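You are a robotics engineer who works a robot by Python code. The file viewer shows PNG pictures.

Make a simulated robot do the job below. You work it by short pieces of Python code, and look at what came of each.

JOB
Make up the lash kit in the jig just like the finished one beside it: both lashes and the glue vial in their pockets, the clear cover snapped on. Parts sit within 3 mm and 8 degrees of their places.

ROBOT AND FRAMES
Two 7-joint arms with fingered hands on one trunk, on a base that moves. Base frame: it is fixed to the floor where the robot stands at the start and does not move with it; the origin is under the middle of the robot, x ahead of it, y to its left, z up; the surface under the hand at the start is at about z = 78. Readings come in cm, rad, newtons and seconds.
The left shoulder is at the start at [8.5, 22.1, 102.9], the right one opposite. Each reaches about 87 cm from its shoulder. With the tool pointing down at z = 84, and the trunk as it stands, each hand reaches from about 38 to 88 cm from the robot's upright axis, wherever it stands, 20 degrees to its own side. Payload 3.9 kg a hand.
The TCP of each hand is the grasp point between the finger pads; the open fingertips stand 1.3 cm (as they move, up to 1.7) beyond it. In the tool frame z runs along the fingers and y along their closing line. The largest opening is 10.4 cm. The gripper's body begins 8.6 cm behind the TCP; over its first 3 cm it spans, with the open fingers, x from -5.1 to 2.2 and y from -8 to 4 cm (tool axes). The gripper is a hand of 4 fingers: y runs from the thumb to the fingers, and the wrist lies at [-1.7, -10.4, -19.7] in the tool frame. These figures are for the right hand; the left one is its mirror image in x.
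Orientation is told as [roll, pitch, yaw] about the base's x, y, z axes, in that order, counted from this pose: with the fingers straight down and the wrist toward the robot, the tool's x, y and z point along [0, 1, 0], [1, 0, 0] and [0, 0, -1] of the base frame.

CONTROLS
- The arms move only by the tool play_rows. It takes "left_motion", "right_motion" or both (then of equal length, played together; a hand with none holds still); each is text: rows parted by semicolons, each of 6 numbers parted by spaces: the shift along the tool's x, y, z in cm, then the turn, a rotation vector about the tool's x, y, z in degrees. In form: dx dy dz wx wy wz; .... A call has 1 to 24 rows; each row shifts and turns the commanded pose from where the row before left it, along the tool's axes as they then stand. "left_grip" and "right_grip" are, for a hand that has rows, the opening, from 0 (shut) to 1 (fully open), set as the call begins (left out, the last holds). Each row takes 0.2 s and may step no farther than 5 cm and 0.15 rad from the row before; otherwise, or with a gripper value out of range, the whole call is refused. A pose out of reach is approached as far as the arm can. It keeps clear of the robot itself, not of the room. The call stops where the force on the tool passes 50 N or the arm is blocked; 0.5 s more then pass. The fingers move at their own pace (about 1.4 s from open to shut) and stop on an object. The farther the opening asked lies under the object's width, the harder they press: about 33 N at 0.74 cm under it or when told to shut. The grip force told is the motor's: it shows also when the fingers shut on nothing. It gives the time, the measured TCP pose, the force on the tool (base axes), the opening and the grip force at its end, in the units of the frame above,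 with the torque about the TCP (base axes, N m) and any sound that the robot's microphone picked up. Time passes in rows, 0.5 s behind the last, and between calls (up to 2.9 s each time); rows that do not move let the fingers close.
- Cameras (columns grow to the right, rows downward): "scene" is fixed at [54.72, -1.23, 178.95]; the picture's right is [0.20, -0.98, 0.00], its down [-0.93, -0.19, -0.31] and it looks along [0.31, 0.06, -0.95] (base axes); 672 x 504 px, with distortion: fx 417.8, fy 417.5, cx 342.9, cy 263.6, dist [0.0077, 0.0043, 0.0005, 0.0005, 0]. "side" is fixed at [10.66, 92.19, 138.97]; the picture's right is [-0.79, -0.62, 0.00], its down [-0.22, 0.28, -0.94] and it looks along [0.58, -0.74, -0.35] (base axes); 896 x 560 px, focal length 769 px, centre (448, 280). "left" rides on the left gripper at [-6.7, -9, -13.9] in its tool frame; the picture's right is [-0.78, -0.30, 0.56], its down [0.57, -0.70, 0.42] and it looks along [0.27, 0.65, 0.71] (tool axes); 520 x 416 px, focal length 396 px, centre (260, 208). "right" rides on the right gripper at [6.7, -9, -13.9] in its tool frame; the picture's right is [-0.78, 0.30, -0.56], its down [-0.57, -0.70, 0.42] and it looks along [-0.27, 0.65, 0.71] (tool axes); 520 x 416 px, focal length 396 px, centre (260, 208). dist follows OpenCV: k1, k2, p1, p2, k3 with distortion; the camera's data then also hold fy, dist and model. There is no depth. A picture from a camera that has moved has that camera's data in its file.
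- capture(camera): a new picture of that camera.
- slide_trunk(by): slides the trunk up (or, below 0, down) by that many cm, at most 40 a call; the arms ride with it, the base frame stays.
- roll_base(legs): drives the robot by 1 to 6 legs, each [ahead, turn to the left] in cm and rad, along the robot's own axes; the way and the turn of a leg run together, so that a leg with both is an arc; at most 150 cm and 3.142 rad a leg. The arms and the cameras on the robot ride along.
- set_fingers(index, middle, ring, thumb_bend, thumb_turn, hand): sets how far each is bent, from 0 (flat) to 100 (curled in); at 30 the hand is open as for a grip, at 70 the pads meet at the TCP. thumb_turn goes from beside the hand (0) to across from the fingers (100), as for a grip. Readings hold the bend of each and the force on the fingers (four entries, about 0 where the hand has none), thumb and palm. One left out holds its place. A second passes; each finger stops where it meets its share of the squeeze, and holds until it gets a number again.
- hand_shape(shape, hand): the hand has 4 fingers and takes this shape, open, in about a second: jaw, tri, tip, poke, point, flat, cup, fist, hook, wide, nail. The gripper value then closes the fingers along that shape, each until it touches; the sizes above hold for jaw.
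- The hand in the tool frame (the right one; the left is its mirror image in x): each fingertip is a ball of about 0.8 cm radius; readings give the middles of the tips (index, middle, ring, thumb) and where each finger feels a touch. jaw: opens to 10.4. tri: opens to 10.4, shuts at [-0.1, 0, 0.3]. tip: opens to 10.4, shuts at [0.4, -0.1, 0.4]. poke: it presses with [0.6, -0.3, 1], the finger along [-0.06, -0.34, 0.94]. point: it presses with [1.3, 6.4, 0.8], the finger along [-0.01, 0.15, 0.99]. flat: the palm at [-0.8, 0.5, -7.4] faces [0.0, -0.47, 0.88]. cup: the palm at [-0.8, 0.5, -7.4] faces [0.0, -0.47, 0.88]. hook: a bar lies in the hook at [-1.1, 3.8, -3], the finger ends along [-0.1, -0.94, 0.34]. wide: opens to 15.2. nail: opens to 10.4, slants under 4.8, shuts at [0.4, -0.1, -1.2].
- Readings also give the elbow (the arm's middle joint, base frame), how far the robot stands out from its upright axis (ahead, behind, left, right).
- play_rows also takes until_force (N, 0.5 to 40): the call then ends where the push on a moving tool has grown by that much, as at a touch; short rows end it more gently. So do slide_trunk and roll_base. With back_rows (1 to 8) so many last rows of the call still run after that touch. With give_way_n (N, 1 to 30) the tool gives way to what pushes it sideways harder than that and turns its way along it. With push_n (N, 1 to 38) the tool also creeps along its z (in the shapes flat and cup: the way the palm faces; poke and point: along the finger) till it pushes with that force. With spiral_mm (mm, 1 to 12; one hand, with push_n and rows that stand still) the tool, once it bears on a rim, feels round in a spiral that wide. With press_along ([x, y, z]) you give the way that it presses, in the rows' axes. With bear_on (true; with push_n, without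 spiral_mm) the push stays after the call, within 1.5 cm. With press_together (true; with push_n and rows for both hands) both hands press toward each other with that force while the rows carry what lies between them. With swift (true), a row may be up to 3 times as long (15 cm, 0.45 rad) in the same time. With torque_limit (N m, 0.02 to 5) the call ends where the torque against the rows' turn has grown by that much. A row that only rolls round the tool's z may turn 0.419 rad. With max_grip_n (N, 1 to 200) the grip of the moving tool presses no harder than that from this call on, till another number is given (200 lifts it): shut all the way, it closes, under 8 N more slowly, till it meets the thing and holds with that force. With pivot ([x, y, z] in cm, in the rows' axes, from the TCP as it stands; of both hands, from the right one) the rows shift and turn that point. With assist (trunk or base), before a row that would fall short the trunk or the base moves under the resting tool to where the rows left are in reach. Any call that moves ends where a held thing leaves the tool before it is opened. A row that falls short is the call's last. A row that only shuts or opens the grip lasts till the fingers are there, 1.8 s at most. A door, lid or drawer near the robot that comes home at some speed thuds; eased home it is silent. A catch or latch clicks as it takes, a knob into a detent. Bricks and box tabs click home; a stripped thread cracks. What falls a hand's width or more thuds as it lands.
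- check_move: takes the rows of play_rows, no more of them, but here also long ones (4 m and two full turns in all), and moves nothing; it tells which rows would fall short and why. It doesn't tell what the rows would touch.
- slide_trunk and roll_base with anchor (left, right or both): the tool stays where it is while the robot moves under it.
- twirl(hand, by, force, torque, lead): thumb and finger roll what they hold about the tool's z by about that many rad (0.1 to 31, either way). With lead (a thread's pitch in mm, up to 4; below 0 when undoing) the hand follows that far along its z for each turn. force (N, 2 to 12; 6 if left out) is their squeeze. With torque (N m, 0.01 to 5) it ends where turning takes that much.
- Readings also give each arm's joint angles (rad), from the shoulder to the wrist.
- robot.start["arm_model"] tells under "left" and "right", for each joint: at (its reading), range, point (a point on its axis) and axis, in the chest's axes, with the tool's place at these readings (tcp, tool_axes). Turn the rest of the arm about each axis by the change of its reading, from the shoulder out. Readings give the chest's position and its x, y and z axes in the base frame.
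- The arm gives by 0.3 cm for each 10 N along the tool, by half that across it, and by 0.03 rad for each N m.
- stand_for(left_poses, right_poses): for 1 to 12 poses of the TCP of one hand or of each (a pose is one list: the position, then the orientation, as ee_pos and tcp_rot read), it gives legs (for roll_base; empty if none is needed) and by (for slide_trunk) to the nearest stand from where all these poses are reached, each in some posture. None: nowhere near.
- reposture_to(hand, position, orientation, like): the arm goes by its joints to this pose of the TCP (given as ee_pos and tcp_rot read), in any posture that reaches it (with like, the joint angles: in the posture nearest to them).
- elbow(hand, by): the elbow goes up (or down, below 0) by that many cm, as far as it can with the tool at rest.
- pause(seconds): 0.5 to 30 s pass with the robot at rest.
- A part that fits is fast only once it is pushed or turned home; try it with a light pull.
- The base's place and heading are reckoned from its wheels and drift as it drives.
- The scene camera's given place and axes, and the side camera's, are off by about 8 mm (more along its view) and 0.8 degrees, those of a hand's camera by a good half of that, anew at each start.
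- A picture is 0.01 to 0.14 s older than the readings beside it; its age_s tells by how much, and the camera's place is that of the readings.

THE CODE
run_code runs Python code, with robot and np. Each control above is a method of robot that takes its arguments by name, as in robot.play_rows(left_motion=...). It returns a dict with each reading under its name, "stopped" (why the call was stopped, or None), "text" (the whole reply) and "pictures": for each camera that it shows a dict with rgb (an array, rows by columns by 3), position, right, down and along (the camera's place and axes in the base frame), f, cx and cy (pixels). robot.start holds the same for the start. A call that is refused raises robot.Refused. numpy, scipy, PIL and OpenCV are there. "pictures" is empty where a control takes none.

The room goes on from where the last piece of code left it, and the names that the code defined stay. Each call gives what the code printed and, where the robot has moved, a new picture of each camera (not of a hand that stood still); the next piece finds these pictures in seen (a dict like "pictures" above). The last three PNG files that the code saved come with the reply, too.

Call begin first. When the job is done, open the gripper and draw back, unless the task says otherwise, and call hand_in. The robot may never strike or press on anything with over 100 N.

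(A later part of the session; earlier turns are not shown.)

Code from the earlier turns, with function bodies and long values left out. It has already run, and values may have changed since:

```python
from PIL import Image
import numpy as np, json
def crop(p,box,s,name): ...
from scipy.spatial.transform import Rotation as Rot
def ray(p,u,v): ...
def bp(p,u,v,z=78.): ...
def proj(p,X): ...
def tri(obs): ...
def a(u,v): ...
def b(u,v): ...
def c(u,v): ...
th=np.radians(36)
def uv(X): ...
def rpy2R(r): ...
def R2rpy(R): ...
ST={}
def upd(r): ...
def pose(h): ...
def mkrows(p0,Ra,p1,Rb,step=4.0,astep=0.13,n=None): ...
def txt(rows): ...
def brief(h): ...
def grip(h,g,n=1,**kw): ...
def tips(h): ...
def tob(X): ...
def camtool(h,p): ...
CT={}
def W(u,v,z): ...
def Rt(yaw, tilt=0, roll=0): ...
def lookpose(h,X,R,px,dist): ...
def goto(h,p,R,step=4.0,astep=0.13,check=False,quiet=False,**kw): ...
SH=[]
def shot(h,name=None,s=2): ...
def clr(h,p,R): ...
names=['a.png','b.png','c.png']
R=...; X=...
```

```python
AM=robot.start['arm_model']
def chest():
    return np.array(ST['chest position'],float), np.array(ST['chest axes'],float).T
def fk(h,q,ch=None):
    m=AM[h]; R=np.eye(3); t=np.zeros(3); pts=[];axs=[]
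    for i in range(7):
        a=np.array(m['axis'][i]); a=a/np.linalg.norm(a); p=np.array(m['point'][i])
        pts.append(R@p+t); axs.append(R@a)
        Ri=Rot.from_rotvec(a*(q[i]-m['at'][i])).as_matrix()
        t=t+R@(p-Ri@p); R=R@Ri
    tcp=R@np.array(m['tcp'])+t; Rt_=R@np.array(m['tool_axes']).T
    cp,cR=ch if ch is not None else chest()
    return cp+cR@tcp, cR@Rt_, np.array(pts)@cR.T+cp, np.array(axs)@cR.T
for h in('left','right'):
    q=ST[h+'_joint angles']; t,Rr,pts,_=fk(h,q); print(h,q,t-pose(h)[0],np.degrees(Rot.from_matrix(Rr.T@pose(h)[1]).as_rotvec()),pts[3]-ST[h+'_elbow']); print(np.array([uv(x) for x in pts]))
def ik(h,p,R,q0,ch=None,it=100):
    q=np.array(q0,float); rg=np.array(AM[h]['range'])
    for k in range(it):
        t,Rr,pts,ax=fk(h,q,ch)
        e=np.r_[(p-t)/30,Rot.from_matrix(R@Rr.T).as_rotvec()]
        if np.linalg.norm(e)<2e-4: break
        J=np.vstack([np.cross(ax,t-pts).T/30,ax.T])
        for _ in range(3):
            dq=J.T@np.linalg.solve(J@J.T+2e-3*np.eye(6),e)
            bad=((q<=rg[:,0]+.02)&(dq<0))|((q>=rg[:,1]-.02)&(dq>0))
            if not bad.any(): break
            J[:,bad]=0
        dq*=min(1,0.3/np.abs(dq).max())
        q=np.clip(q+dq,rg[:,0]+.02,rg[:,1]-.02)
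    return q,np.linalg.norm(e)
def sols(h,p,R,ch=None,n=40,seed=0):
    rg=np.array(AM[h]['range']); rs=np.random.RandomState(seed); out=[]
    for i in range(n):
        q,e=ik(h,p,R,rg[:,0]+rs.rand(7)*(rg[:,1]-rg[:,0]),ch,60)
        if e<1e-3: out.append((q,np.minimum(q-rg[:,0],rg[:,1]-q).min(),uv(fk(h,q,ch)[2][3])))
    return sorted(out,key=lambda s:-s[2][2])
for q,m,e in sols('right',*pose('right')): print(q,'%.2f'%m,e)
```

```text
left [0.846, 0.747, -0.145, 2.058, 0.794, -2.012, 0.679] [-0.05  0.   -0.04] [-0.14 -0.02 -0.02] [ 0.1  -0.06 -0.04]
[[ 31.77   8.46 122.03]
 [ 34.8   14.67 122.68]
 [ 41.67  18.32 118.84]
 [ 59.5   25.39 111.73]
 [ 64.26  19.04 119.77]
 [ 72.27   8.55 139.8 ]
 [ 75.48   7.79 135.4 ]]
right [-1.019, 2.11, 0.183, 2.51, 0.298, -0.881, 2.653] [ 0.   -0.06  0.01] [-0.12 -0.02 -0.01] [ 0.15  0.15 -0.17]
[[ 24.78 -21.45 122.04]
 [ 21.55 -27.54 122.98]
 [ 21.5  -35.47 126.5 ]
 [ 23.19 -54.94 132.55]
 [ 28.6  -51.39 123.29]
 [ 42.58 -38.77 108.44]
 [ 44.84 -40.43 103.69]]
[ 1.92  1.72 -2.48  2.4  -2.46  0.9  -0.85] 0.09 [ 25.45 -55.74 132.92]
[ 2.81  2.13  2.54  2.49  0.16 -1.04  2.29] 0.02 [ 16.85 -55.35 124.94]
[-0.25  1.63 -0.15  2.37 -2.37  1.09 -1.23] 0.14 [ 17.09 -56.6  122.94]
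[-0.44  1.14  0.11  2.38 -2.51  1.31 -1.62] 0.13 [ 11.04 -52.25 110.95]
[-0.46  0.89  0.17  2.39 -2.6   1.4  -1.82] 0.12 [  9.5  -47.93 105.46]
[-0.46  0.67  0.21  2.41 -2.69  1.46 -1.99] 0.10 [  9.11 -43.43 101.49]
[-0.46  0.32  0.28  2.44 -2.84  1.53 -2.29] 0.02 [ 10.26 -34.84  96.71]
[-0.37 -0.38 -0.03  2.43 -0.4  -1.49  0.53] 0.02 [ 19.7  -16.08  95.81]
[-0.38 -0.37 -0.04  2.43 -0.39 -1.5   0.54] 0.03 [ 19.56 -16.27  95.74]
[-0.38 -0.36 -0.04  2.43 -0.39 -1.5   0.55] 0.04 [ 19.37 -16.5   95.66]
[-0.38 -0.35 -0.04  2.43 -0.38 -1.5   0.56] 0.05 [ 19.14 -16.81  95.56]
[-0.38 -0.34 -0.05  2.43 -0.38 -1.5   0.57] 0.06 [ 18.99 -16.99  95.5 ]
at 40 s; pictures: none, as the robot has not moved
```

```python
R=Rt(-40); p=W(72.5,-44.5,98)
ss=sols('right',p,R,n=60)
for q,m,e in ss: 
    if q[5]<0: print(q,'%.2f'%m,e)
def pathinfo(h,q0,q1,ch=None,n=11):
    for s in np.linspace(0,1,n):
        q=np.array(q0)*(1-s)+np.array(q1)*s; t,Rr,pts,_=fk(h,q,ch)
        print('%.1f'%s,'tcp',uv(t),'elb',uv(pts[3]),'wr',uv(pts[5]),clr(h,t,Rr))
```

```text
[ 2.13  1.22 -2.55  2.11  0.91 -0.81  2.03] 0.02 [ 37.74 -49.74 139.2 ]
[ 2.08  1.25 -2.48  2.12  0.91 -0.84  2.  ] 0.08 [ 37.31 -50.58 138.23]
[-1.13  2.53  0.8   1.99  1.03 -0.87  1.87] 0.02 [ 35.13 -49.89 135.62]
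[-1.13  2.53  0.8   1.99  1.03 -0.87  1.87] 0.02 [ 35.13 -49.89 135.62]
[-1.13  2.53  0.8   1.99  1.03 -0.87  1.87] 0.02 [ 35.13 -49.89 135.62]
[ 0.98  1.36 -1.19  2.11  0.77 -1.31  1.61] 0.40 [ 33.1  -56.23 122.18]
[ 0.41  0.71 -0.39  2.    0.29 -1.7   1.05] 0.31 [ 33.13 -47.87 102.68]
[ 0.53 -0.37  0.3   1.84 -0.64 -1.55  0.15] 0.03 [ 40.51 -20.95  99.4 ]
[ 0.52 -0.35  0.29  1.84 -0.63 -1.56  0.17] 0.05 [ 40.36 -21.37  99.17]
[ 0.52 -0.34  0.28  1.84 -0.62 -1.57  0.17] 0.06 [ 40.3  -21.55  99.07]
[ 0.51 -0.34  0.28  1.84 -0.62 -1.57  0.17] 0.06 [ 40.27 -21.62  99.03]
[ 0.51 -0.34  0.27  1.84 -0.61 -1.57  0.18] 0.06 [ 40.25 -21.69  99.  ]
[ 0.51 -0.33  0.26  1.84 -0.61 -1.57  0.18] 0.07 [ 40.15 -21.96  98.86]
[ 0.5  -0.31  0.24  1.84 -0.59 -1.59  0.2 ] 0.09 [ 39.97 -22.5   98.59]
[ 0.49 -0.29  0.23  1.84 -0.58 -1.59  0.21] 0.11 [ 39.86 -22.82  98.45]
[ 0.37  0.29 -0.17  1.93 -0.06 -1.74  0.7 ] 0.26 [ 35.29 -38.21  97.3 ]
[ 0.43 -0.12  0.09  1.86 -0.43 -1.66  0.35] 0.28 [ 38.42 -27.22  96.98]
at 40 s; pictures: none, as the robot has not moved
```

```python
q1,e=ik('right',p,R,[0.6,1.0,-0.7,2.05,0.5,-1.55,1.3]); print(q1,e)
pathinfo('right',ST['right_joint angles'],q1)
goto('right',pose('right')[0]+[0,0,8],pose('right')[1],check=True)
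```

```text
[ 0.55  1.05 -0.63  2.05  0.55 -1.56  1.33] 2.2955436659672992e-05
0.0 tcp [ 51.98 -41.68  88.39] elb [ 23.19 -54.94 132.55] wr [ 42.58 -38.77 108.44] clear left wall 51.5 back wall 27.1
0.1 tcp [ 54.38 -47.03  90.82] elb [ 20.47 -55.31 131.61] wr [ 44.06 -41.54 109.84] clear left wall 49.3 back wall 21.7
0.2 tcp [ 56.01 -51.39  92.95] elb [ 18.29 -55.68 129.82] wr [ 45.34 -43.91 111.08] clear left wall 47.9 back wall 17.4
0.3 tcp [ 57.22 -54.64  94.51] elb [ 16.87 -56.03 127.35] wr [ 46.59 -45.8  112.04] clear left wall 46.9 back wall 14.2
0.4 tcp [ 58.37 -56.68  95.41] elb [ 16.35 -56.33 124.41] wr [ 47.99 -47.14 112.72] clear left wall 45.8 back wall 12.2
0.5 tcp [ 59.79 -57.5   95.74] elb [ 16.83 -56.55 121.26] wr [ 49.72 -47.84 113.18] clear left wall 44.3 back wall 11.4
0.6 tcp [ 61.65 -57.07  95.74] elb [ 18.31 -56.6  118.15] wr [ 51.87 -47.81 113.55] clear left wall 42.2 back wall 11.8
0.7 tcp [ 64.02 -55.44  95.71] elb [ 20.76 -56.42 115.33] wr [ 54.44 -46.98 114.03] clear left wall 39.5 back wall 13.3
0.8 tcp [ 66.77 -52.69  95.95] elb [ 24.05 -55.93 113.02] wr [ 57.36 -45.27 114.78] clear left wall 36.3 back wall 16.0
0.9 tcp [ 69.69 -48.98  96.66] elb [ 28.   -55.06 111.43] wr [ 60.43 -42.64 115.97] clear left wall 32.9 back wall 19.7
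1.0 tcp [ 72.5 -44.5  98. ] elb [ 32.38 -53.74 110.67] wr [ 63.42 -39.07 117.66] clear left wall 29.6 back wall 24.4
right hand would fall short: row 1, 2 (row 1: joint 1, 4 at its end (1 is at the shoulder); short by 3.7 cm and 0.0 rad; another posture of the arm reaches the last pose; with assist the robot looks for a place from which the rows are in reach)
right fingertips at the last pose, as now bent (base frame): [[69.1, -3.3, 95.8], [68.2, -5.0, 95.2], [64.9, -7.2, 100.8], [64.3, -2.1, 96.5]]
at 40 s; pictures: scene, side
```

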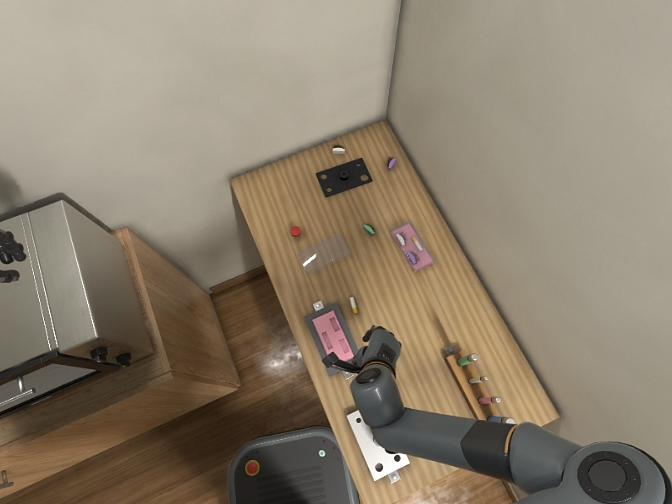

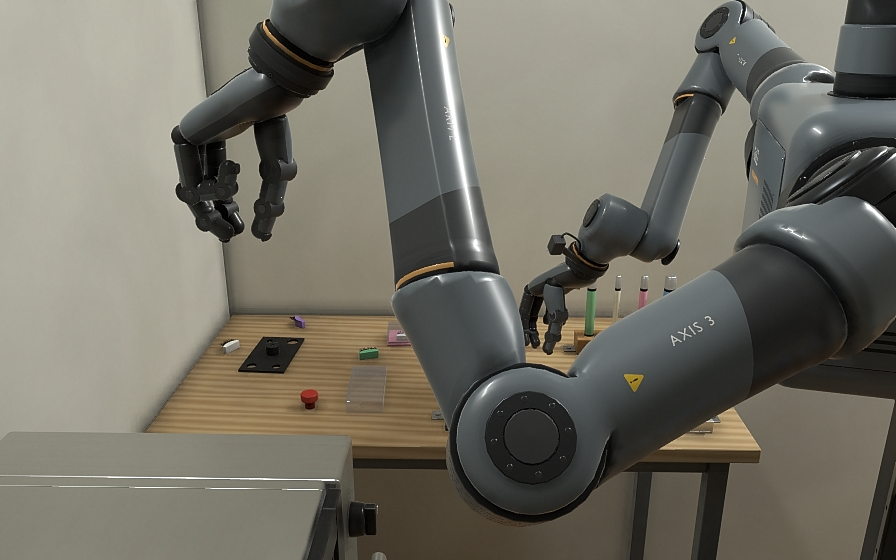

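```python
def repost(h,p,R,like):
    r=upd(robot.reposture_to(hand=h,position=[float(x) for x in p],orientation=[float(x) for x in R2rpy(R)],like=[float(x) for x in like])); brief(h); print(ST[h+'_joint angles']); return r
repost('right',p,R,q1)
for i,(X,yaw,tilt,roll,px,d) in enumerate([(W(78.7,-43.6,79),-50,0,0,(130,240),26),(W(78.7,-43.6,79),-5,10,0,(140,230),26),(W(80.5,-57,78.6),-45,0,0,(170,240),22)]):
    R=Rt(yaw,tilt,roll); p=lookpose('right',X,R,px,d); print(uv(p),clr('right',p,R))
    if p[2]<84: print('low'); p[2]=84
    t=robot.check_move(right_motion=txt(mkrows(*pose('right'),p,R)))['text']
    if t.startswith('every'):
        goto('right',p,R); s=shot('right'); crop(s,(0,60,300,416),3,names[i])
    else: print(t)
```

```text
right pos [84.75  6.59 98.07] uv [ 72.44 -44.48  98.07] rpy° [ 0.17  0.11 -4.01] F [0.1, -0.5, 0.2] w 3.17 g 0.1 elb uv [ 32.61 -53.11 109.69] stop None
[0.536, 1.025, -0.614, 2.047, 0.538, -1.569, 1.311]
[ 72.5  -44.57  87.94] clear left wall 30.1 back wall 24.1
right pos [84.82  6.47 87.87] uv [ 72.42 -44.62  87.87] rpy° [ -0.17   0.06 -13.81] F [0.0, 0.6, 0.0] w 3.17 g 0.0 elb uv [ 32.31 -50.99 105.72] stop None
shot 7
[ 72.87 -48.35  86.71] clear left wall 29.2 back wall 22.1
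right pos [87.57  3.68 86.82] uv [ 73.01 -48.5   86.82] rpy° [ -0.23 -10.14  30.6 ] F [0.1, 0.5, 0.4] w 3.17 g 0.1 elb uv [ 25.74 -55.39 111.77] stop None
shot 8
[ 76.14 -58.14  83.32] clear left wall 26.2 back wall 10.6
low
right pos [95.63 -2.28 83.81] uv [ 76.03 -58.05  83.81] rpy° [ 0.17  0.29 -8.65] F [0.5, -0.9, 0.0] w 3.17 g 0.1 elb uv [ 32.83 -52.3  108.27] stop None
shot 9
at 48 s; pictures: scene, right, side, a.png, b.png, c.png
```

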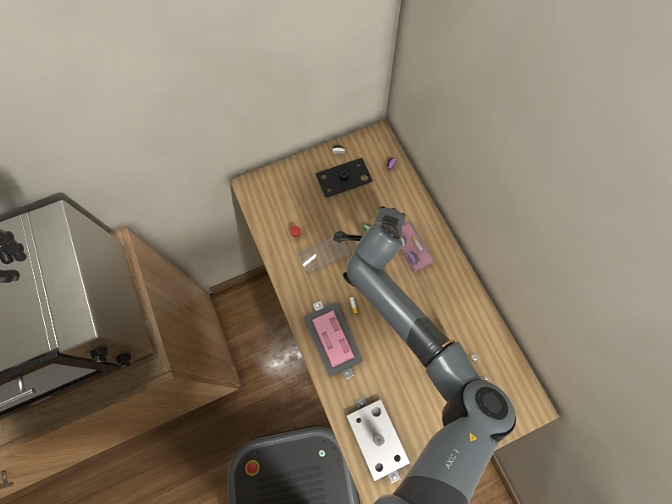

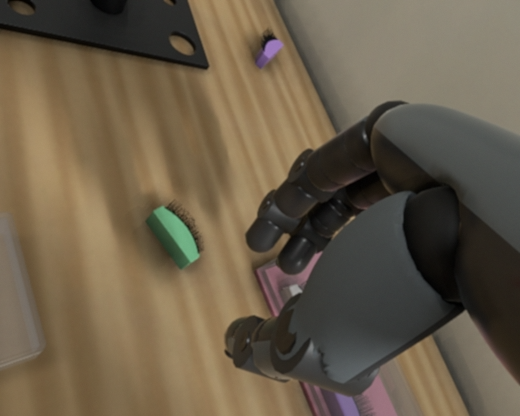

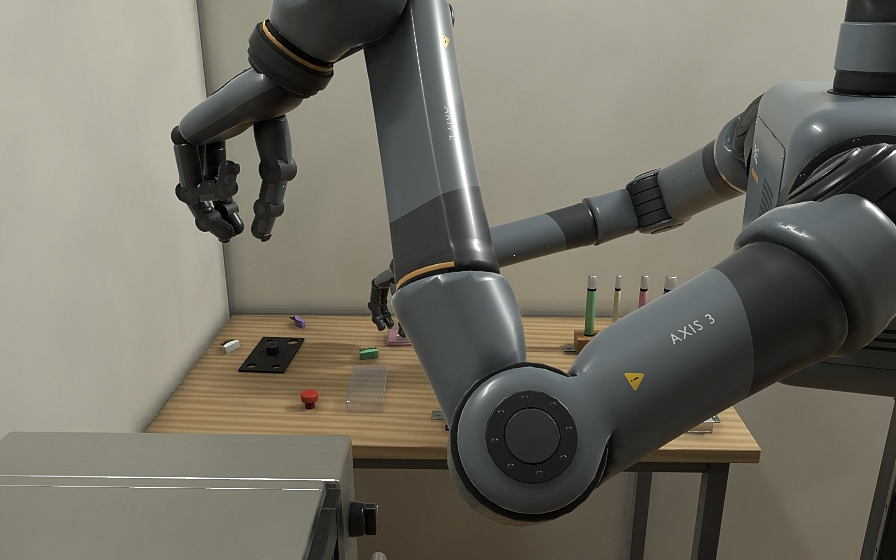

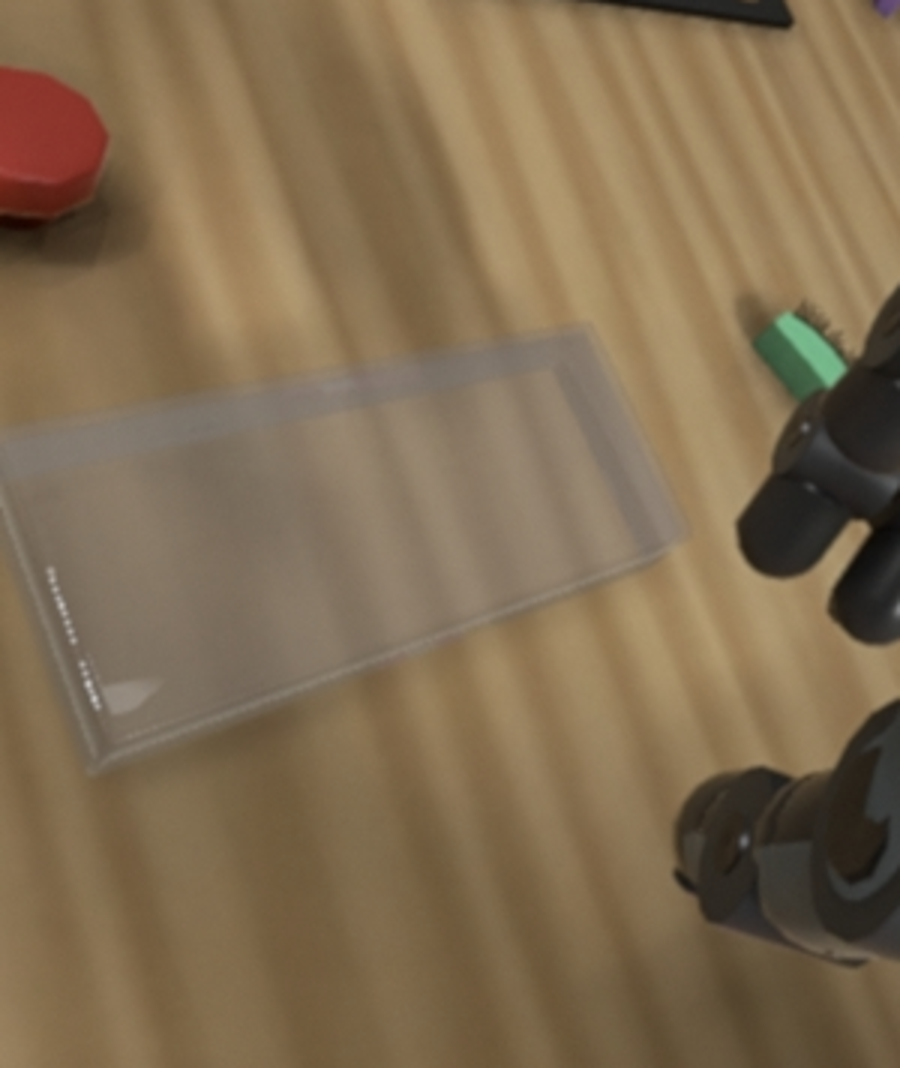

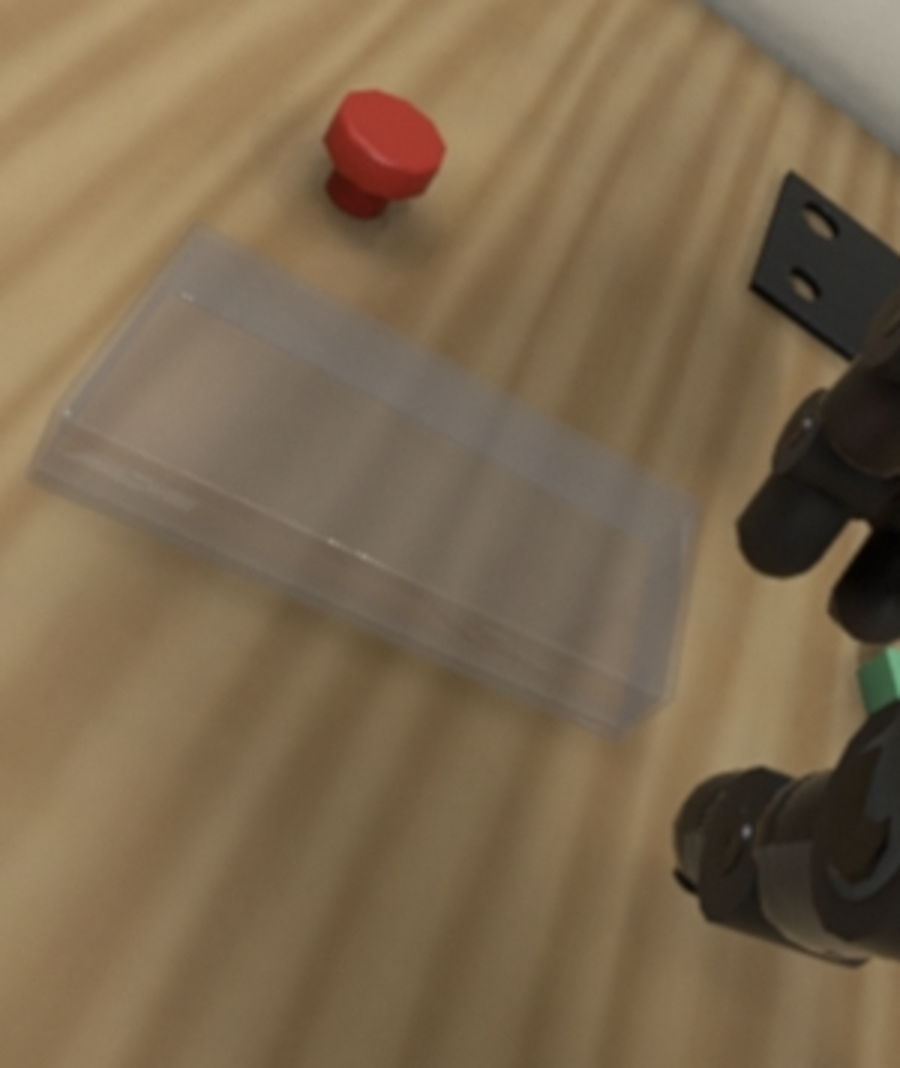

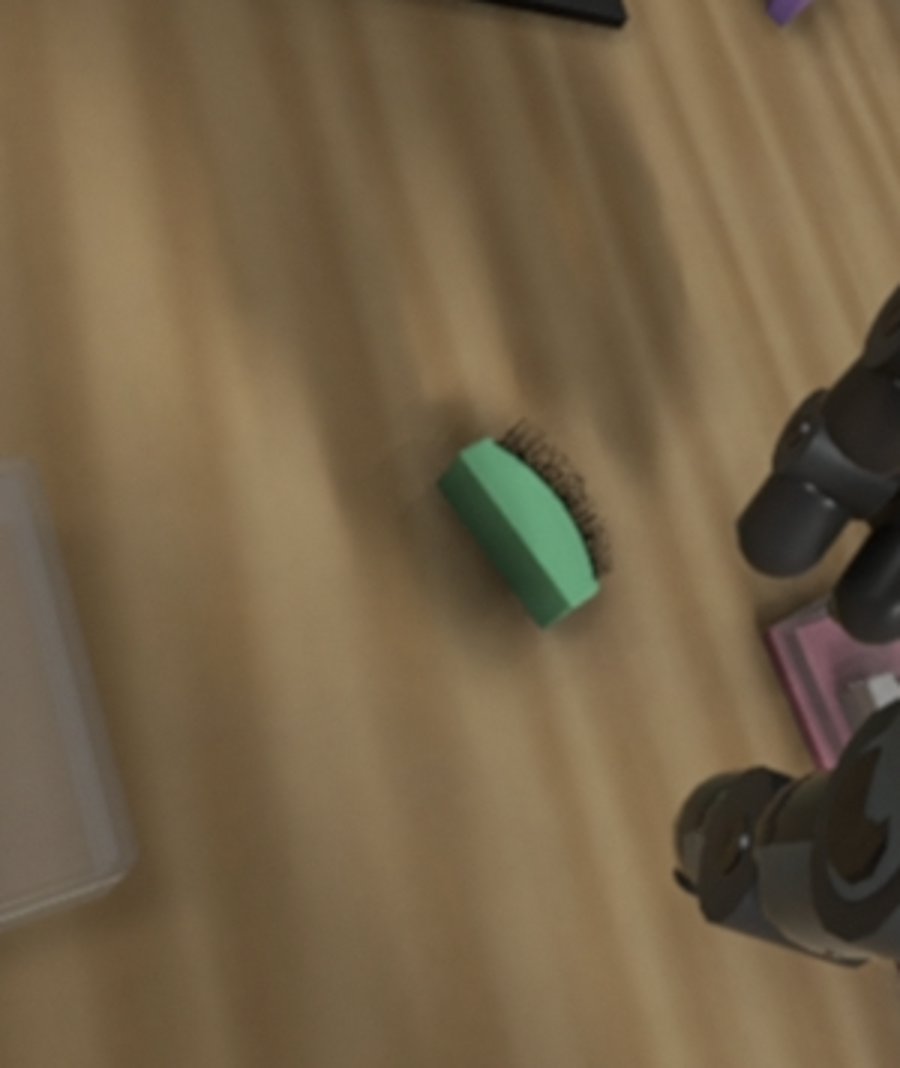

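```python
for s in SH:
    pos,R=s['pose']; C=np.array([s['right'],s['down'],s['along']]).T
    print(R.T@(s['position']-pos), np.round(R.T@C[:,2],4), np.round(R.T@C[:,0],4), s['position'], s['age_s'])
crop(SH[4],(0,90,280,320),4,'a.png');crop(SH[5],(30,110,260,416),4,'b.png');crop(SH[6],(0,150,260,416),4,'c.png')
```

```text
[  6.54  -8.96 -13.95] [-0.26  0.65  0.71] [-0.78  0.3  -0.56] [ 82.54  -5.99 111.68] 0.094
[  6.6   -8.98 -13.78] [-0.26  0.65  0.71] [-0.78  0.3  -0.56] [83.34 -5.14 99.29] 0.093
[  6.8   -8.89 -13.96] [-0.26  0.65  0.72] [-0.78  0.3  -0.56] [ 58.3    7.59 101.67] 0.109
[  6.79  -9.07 -13.8 ] [-0.26  0.65  0.72] [-0.78  0.3  -0.56] [ 58.49  -1.04 101.82] 0.109
[  6.78  -9.05 -14.  ] [-0.27  0.65  0.71] [-0.78  0.3  -0.56] [ 60.6   -9.93 102.22] 0.091
[  6.72  -9.02 -13.72] [-0.26  0.65  0.71] [-0.78  0.3  -0.56] [ 63.78   5.95 105.31] 0.091
[  6.5   -8.95 -13.87] [-0.27  0.65  0.71] [-0.78  0.3  -0.56] [ 61.87   1.96 104.73] 0.09
[  6.6   -8.98 -13.91] [-0.27  0.65  0.71] [-0.78  0.3  -0.56] [ 77.7   15.06 101.77] 0.089
[  6.89  -9.04 -13.78] [-0.26  0.65  0.71] [-0.78  0.3  -0.56] [74.29  3.9  98.77] 0.088
[  6.79  -9.08 -13.84] [-0.27  0.65  0.72] [-0.78  0.3  -0.56] [87.74  5.75 97.72] 0.087
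at 48 s; pictures: a.png, b.png, c.png
```

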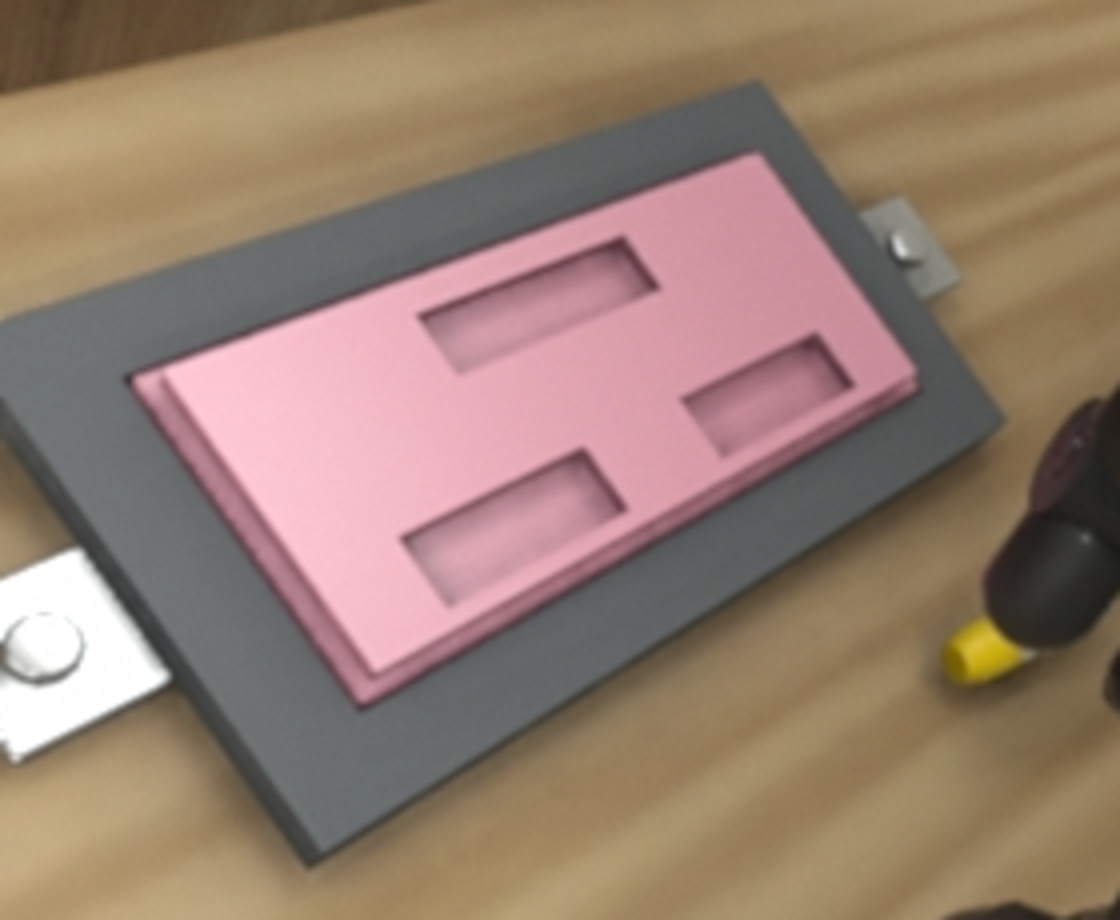

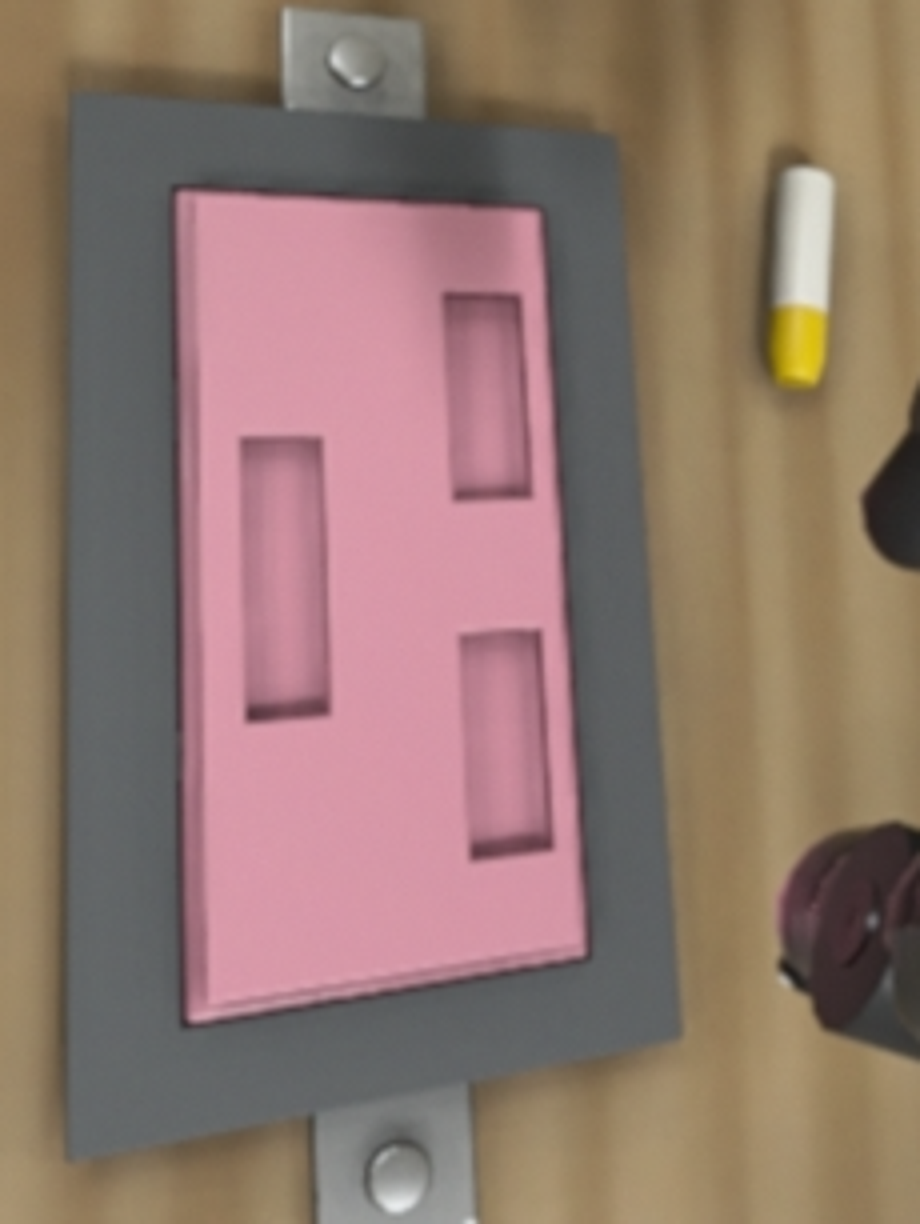

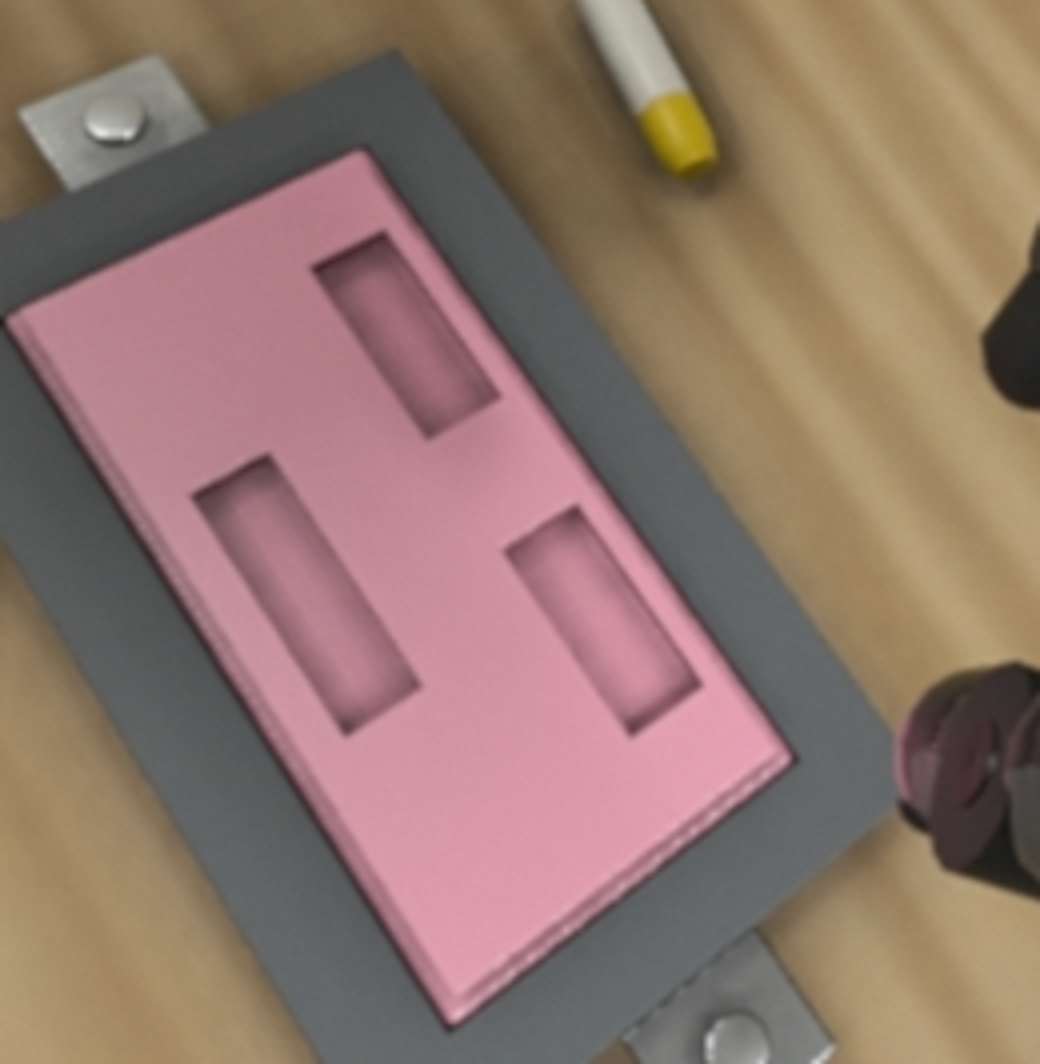

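```python
from scipy.optimize import least_squares
def un(pts,x0,y0,s): return (np.array(pts,float))/s+[x0,y0]-0.5
OBS={2:un([(277,337),(341,323),(417,480),(356,497),(406,599),(469,579),(550,745),(492,774),(150,488),(220,473),(324,693),(256,720),(22,298),(328,256),(603,810),(322,958)],0,60,3.3),
3:un([(488,385),(545,410),(494,548),(430,521),(393,619),(458,645),(391,826),(316,801),(287,405),(349,430),(256,629),(186,601),(338,242),(578,367),(378,921),(28,811)],0,60,3.3),
4:un([(815,333),(855,385),(724,458),(680,400),(584,447),(627,510),(450,607),(400,539),(624,236),(660,287),(459,375),(417,316),(760,152),(916,371),(376,672),(165,372)],0,90,4),
5:un([(443,294),(522,294),(532,497),(454,500),(459,634),(542,629),(553,850),(471,861),(240,437),(323,436),(330,715),(246,722),(196,193),(541,210),(585,943),(209,1005)],30,110,4),
6:un([(311,268),(386,231),(502,397),(429,440),(502,550),(579,504),(703,686),(632,738),(191,496),(269,453),(423,686),(347,738)],0,150,4)}
def rect(cu,cv,l,w,z=0): return np.array([[cu+l/2,cv+w/2,z],[cu+l/2,cv-w/2,z],[cu-l/2,cv-w/2,z],[cu-l/2,cv+w/2,z]])
def traymodel(d):
    au,av,ll,lw,gu,gv,gl,gw,L,Wd=d
    return np.vstack([rect(au,av,ll,lw),rect(-au,av,ll,lw),rect(gu,gv,gl,gw),rect(0,0,L,Wd)])
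def place(M,tp):  # tp: u,v,z,yaw(deg, table frame)
    return W(*tp[:3])+M@Rot.from_euler('z',th+np.radians(tp[3])).as_matrix().T
def corr(s,c):
    C=np.array([s['right'],s['down'],s['along']]).T
    u_,_,vt=np.linalg.svd(C); C=u_@vt
    C2=C@Rot.from_rotvec(np.radians(c[3:6])).as_matrix()
    o=dict(s); o['position']=s['position']+C@c[:3]; o['right'],o['down'],o['along']=C2.T
    o['cx']=s['cx']-0.5; o['cy']=s['cy']-0.5
    return o
def res(x):
    M=place(traymodel(x[10:20]),x[6:10]); out=[]
    for k,o in OBS.items():
        out.append((proj(corr(SH[k],x[:6]),M[:len(o)])-o).ravel()/0.5)
    out.append(x[:3]/0.5); out.append(x[3:6]/0.5)
    return np.concatenate(out)
x0=np.r_[np.zeros(6),58,-37,79.3,0,2.6,-1.8,3.3,1.2,0,1.6,4,1.2,12,5.5]
f=least_squares(res,x0); x=f.x
print(x[:6],x[6:10],x[10:],'rms px',np.sqrt(np.mean(f.fun[:-6]**2))*.5)
print(np.sqrt(np.diag(np.linalg.inv(f.jac.T@f.jac))))
M=place(traymodel(x[10:20]),x[6:10])
for k,o in OBS.items(): print(k,(proj(corr(SH[k],x[:6]),M[:len(o)])-o).mean(0),(proj(corr(SH[k],x[:6]),M[:len(o)])-o).std(0))
CAL={'right':x[:6].copy(),'left':np.zeros(6)}; TD=x[10:20].copy(); TP=x[6:10].copy()
```

```text
[-0.82  0.45  1.52  0.54  0.64 -0.14] [ 58.27 -37.13  79.15   1.06] [ 2.67 -1.59  3.3   1.21 -0.02  1.44  4.08  1.1  11.44  5.07] rms px 0.950035288914921
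[0.08 0.06 0.08 0.14 0.15 0.19 0.01 0.01 0.04 0.2  0.01 0.01 0.01 0.01 0.01 0.01 0.02 0.01 0.04 0.02]
2 [-0.05  1.26] [0.32 0.43]
3 [-0.6  -0.84] [0.46 0.52]
4 [-0.16  0.29] [0.42 0.61]
5 [1.54 0.12] [0.55 0.43]
6 [-0.94 -1.09] [0.26 0.16]
at 48 s; pictures: none, as the robot has not moved
```

```python
import copy
Cm=np.array([[-0.7752,-0.5737,-0.2647],[0.2963,-0.7002,0.6496],[-0.558,0.4251,0.7127]])
Cs=[s['pose'][1].T@np.array([s['right'],s['down'],s['along']]).T for s in SH]
Cm=Rot.from_matrix(Cs).mean().as_matrix(); cm=np.mean([s['pose'][1].T@(s['position']-s['pose'][0]) for s in SH],0)
print(cm,np.round(Cm,4).tolist(), np.degrees([Rot.from_matrix(Cm.T@c_).as_rotvec() for c_ in Cs]).std(0))
cm=np.array([6.7,-9,-13.9])
def mix(s,w):
    o=dict(s); pos,R=s['pose']; C1=Rot.from_matrix(np.array([s['right'],s['down'],s['along']]).T); C2=Rot.from_matrix(R@Cm)
    C=(C1*Rot.from_rotvec((C1.inv()*C2).as_rotvec()*w)).as_matrix()
    o['position']=s['position']*(1-w)+w*(pos+R@cm); o['right'],o['down'],o['along']=C.T; return o
for w in(0,0.5,1):
    SS={k:mix(SH[k],w) for k in OBS}
    def res(x):
        M=place(traymodel(x[10:20]),x[6:10]); out=[]
        for k,o in OBS.items(): out.append((proj(corr(SS[k],x[:6]),M[:len(o)])-o).ravel()/0.5)
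        out.append(x[:3]/0.5); out.append(x[3:6]/0.5)
        return np.concatenate(out)
    f=least_squares(res,x0); x=f.x
    print(w,x[:6],x[6:10],x[10:],'rms px',np.sqrt(np.mean(f.fun[:-6]**2))*.5)
for i in range(3):
    r=robot.capture(camera='right'); print(r['right_ee_pos'],r['right_tcp_rot'],r['pictures']['right']['position'],r['right_joint angles'],r['chest position'])
for i in range(4):
    robot.pause(seconds=0.5); r=robot.capture(camera='right'); print(r['right_ee_pos'],r['right_tcp_rot'],r['pictures']['right']['position'],r['right_joint angles'],r['chest position'])
```

```text
[  6.7   -9.   -13.86] [[-0.7761, -0.5724, -0.2647], [0.2965, -0.7017, 0.6478], [-0.5566, 0.4243, 0.7143]] [0.08 0.06 0.05]
0 [-0.82  0.45  1.52  0.54  0.64 -0.14] [ 58.27 -37.13  79.15   1.06] [ 2.67 -1.59  3.3   1.21 -0.02  1.44  4.08  1.1  11.44  5.07] rms px 0.9500349695118053
0.5 [-0.63 -0.01  0.41 -0.29  1.18  1.25] [ 58.43 -37.06  79.52  -0.65] [ 2.76 -1.64  3.41  1.25 -0.01  1.5   4.22  1.14 11.84  5.24] rms px 0.5663577798208783
1 [-0.43 -0.51 -0.76 -1.1   1.69  2.58] [ 58.6  -36.98  79.9   -2.28] [ 2.86 -1.7   3.53  1.29 -0.01  1.56  4.37  1.19 12.27  5.43] rms px 0.4448842809329011
Traceback (most recent call last):
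  File "code21", line 22, in <module>
    r=robot.capture(camera='right'); print(r['right_ee_pos'],r['right_tcp_rot'],r['pictures']['right']['position'],r['right_joint angles'],r['chest position'])
                                           ~^^^^^^^^^^^^^^^^
KeyError: 'right_ee_pos'
at 48 s; pictures: none, as the robot has not moved
```

```python
np.set_printoptions(precision=3,suppress=True,linewidth=170)
def rep():
    c_=robot.capture(camera='right')['pictures']['right']; C=np.array([c_['right'],c_['down'],c_['along']]).T; R=C@Cm.T
    t,Rr,_,_=fk('right',ST['right_joint angles'])
    print('read',ST['right_ee_pos'],ST['right_tcp_rot'],'| cam',c_['position']-R@cm,R2rpy(R),'| fk',t,R2rpy(Rr),ST['chest position'])
print(robot.capture(camera='right')['text'])
rep()
for i in range(3):
    upd(robot.pause(seconds=0.5)); rep()
for i in range(6):
    upd(robot.play_rows(right_motion='0 0 %.1f 0 0 0; 0 0 0 0 0 0'%(-0.5))); rep()
```

```text
taken
read [95.63, -2.28, 83.81] [0.003, 0.005, -0.151] | cam [95.517 -2.177 83.728] [ 0.003  0.008 -0.153] | fk [95.644 -2.125 83.744] [ 0.003  0.006 -0.151] [20.21, 8.56, 122.16]
read [95.63, -2.28, 83.8] [0.002, 0.007, -0.15] | cam [95.523 -2.172 83.716] [ 0.003  0.006 -0.151] | fk [95.665 -2.13  83.744] [ 0.002  0.006 -0.151] [20.22, 8.57, 122.16]
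read [95.63, -2.28, 83.8] [0.002, 0.007, -0.15] | cam [95.523 -2.182 83.716] [ 0.002  0.006 -0.151] | fk [95.675 -2.13  83.744] [ 0.002  0.006 -0.151] [20.23, 8.57, 122.16]
read [95.63, -2.28, 83.8] [0.002, 0.007, -0.15] | cam [95.525 -2.181 83.726] [ 0.003  0.006 -0.151] | fk [95.669 -2.126 83.748] [ 0.002  0.006 -0.151] [20.23, 8.57, 122.16]
read [95.79, -2.27, 84.27] [0.002, 0.007, -0.15] | cam [95.514 -2.172 84.258] [ 0.003  0.004 -0.149] | fk [95.637 -2.194 84.178] [ 0.001  0.005 -0.151] [20.22, 8.57, 122.16]
read [95.66, -2.11, 84.87] [0.002, 0.007, -0.15] | cam [95.722 -2.144 84.85 ] [ 0.001  0.004 -0.149] | fk [95.671 -2.118 84.811] [ 0.003  0.005 -0.149] [20.21, 8.57, 122.16]
read [95.7, -2.15, 85.27] [0.002, 0.007, -0.15] | cam [95.729 -2.098 85.33 ] [ 0.002  0.004 -0.15 ] | fk [95.708 -2.098 85.345] [ 0.002  0.004 -0.15 ] [20.22, 8.57, 122.16]
read [95.62, -2.17, 86.02] [0.002, 0.007, -0.15] | cam [95.459 -2.308 85.928] [ 0.001  0.006 -0.148] | fk [95.581 -2.125 85.84 ] [ 0.003  0.005 -0.149] [20.21, 8.57, 122.16]
read [95.6, -2.08, 86.29] [0.002, 0.007, -0.15] | cam [95.511 -2.06  86.359] [ 0.003  0.005 -0.151] | fk [95.61  -2.045 86.382] [ 0.004  0.005 -0.149] [20.21, 8.57, 122.17]
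read [95.83, -2.12, 86.85] [0.002, 0.007, -0.15] | cam [95.628 -2.082 86.791] [ 0.001  0.005 -0.15 ] | fk [95.698 -2.058 86.874] [ 0.003  0.005 -0.152] [20.21, 8.58, 122.16]
at 53 s; pictures: scene, right, side
```

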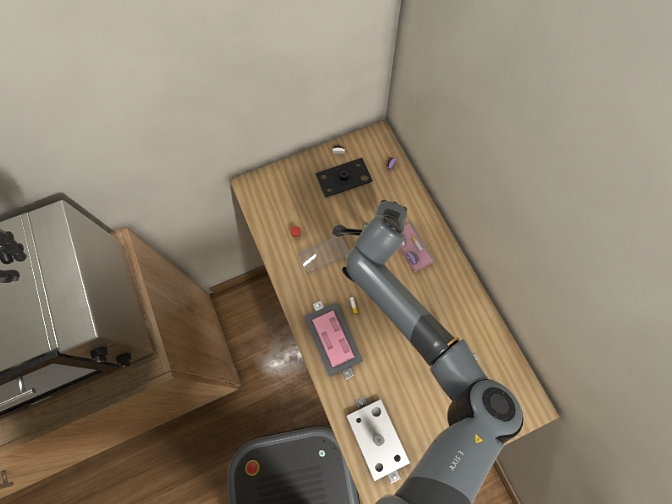

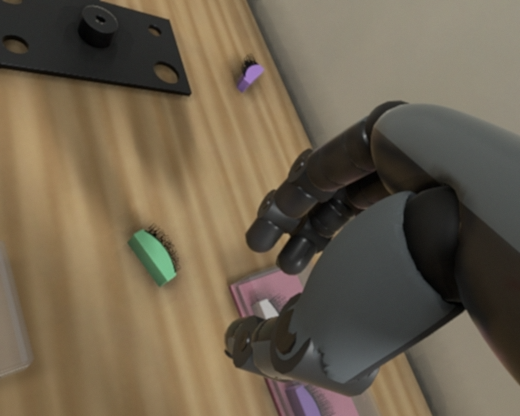

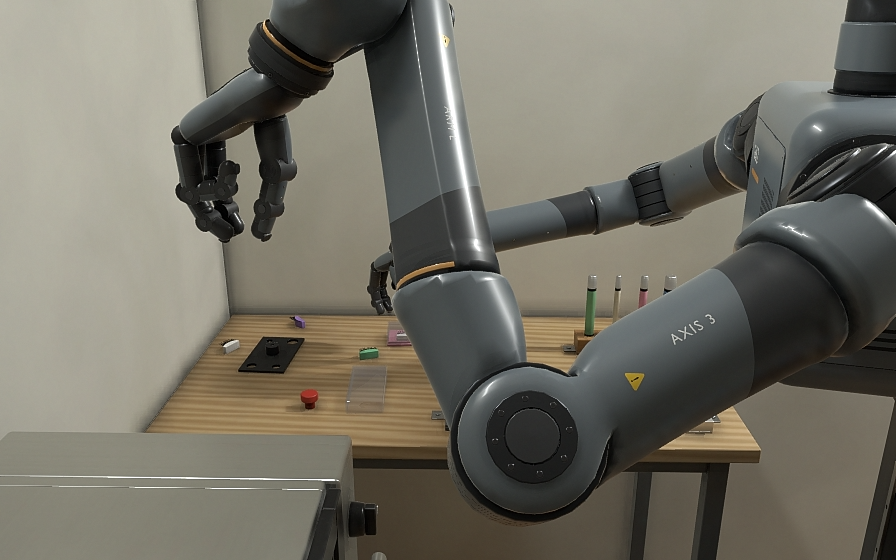

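```python
np.set_printoptions(precision=2,suppress=True,linewidth=170)
def blend(pa,pb,w):
    A=Rot.from_matrix(pa[1]);B=Rot.from_matrix(pb[1])
    return pa[0]*(1-w)+pb[0]*w,(A*Rot.from_rotvec((A.inv()*B).as_rotvec()*w)).as_matrix()
FKB={'left':np.zeros(3),'right':np.zeros(3)}
def pose(h):
    a=(np.array(ST[h+'_ee_pos'],float), rpy2R(ST[h+'_tcp_rot'])); t,Rr,_,_=fk(h,ST[h+'_joint angles'])
    return blend(a,(t+Rr@FKB[h],Rr),0.6)
Mx=np.diag([-1.,1,1])
MOUNT={'right':(cm,Cm),'left':(Mx@cm,Mx@Cm@Mx)}
print(MOUNT['left'][1],CT['left'][1])
def shot(h,name=None,s=2):
    upd(robot.pause(seconds=0.5))
    r=robot.capture(camera=h); p=dict(r['pictures'][h]); p['h']=h; p['read']=(np.array(ST[h+'_ee_pos'],float), rpy2R(ST[h+'_tcp_rot'])); p['fk']=fk(h,ST[h+'_joint angles'])[:2]
    c_,C_=MOUNT[h]; C=Rot.from_matrix(np.array([p['right'],p['down'],p['along']]).T).as_matrix(); Rr=C@C_.T
    p['campose']=(p['position']-Rr@c_,Rr)
    p['pose']=blend(pose(h),p['campose'],0.2)
    p['position']=p['pose'][0]+p['pose'][1]@c_; p['right'],p['down'],p['along']=(p['pose'][1]@C_).T
    p['base']=ST['robot x, y, heading']; p['tips']=ST[h+'_fingertips']; SH.append(p)
    if name: crop(p,(0,0,520,416),s,name)
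    print('shot',len(SH)-1)
    return p
for k in range(len(SH)): SH[k]=mix(SH[k],0.6)
def trygo(h,p,R,**kw):
    t=robot.check_move(**{h+'_motion':txt(mkrows(*pose(h),np.array(p,float),R))})['text']
    if t.startswith('every'): goto(h,p,R,**kw); return True
    print('NOT MOVED',t); return False
for i,(p,yaw,tilt,roll) in enumerate([(W(84,-61,88),-35,5,0),(W(90,-58,90),-15,15,0),(W(83,-58,90),-65,10,0)]):
    R=Rt(yaw,tilt,roll); print(clr('right',p,R))
    if trygo('right',p,R): s=shot('right',names[i],2)
```

```text
[[-0.78  0.57  0.26]
 [-0.3  -0.7   0.65]
 [ 0.56  0.42  0.71]] [[-0.77  0.58  0.26]
 [-0.3  -0.7   0.65]
 [ 0.56  0.42  0.71]]
clear left wall 18.0 back wall 8.1
right pos [103.75   0.25  87.94] uv [ 84.08 -60.78  87.94] rpy° [-0.11 -5.04  1.09] F [0.6, 0.4, -0.7] w 3.18 g 0.1 elb uv [ 38.48 -50.68 110.31] stop None
shot 10
clear left wall 12.1 back wall 12.3
right pos [106.79   5.87  89.9 ] uv [ 89.85 -58.02  89.9 ] rpy° [  0.06 -15.24  21.08] F [0.9, 0.1, -0.3] w 3.18 g 0.1 elb uv [ 40.27 -50.01 110.77] stop None
shot 11
clear left wall 20.8 back wall 11.1
right pos [101.2    2.    90.12] uv [ 83.05 -57.87  90.12] rpy° [  0.    -9.97 -29.16] F [-0.7, -0.7, 0.2] w 3.18 g 0.0 elb uv [ 41.13 -46.91 107.45] stop None
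shot 12
at 58 s; pictures: scene, right, side, a.png, b.png, c.png
```

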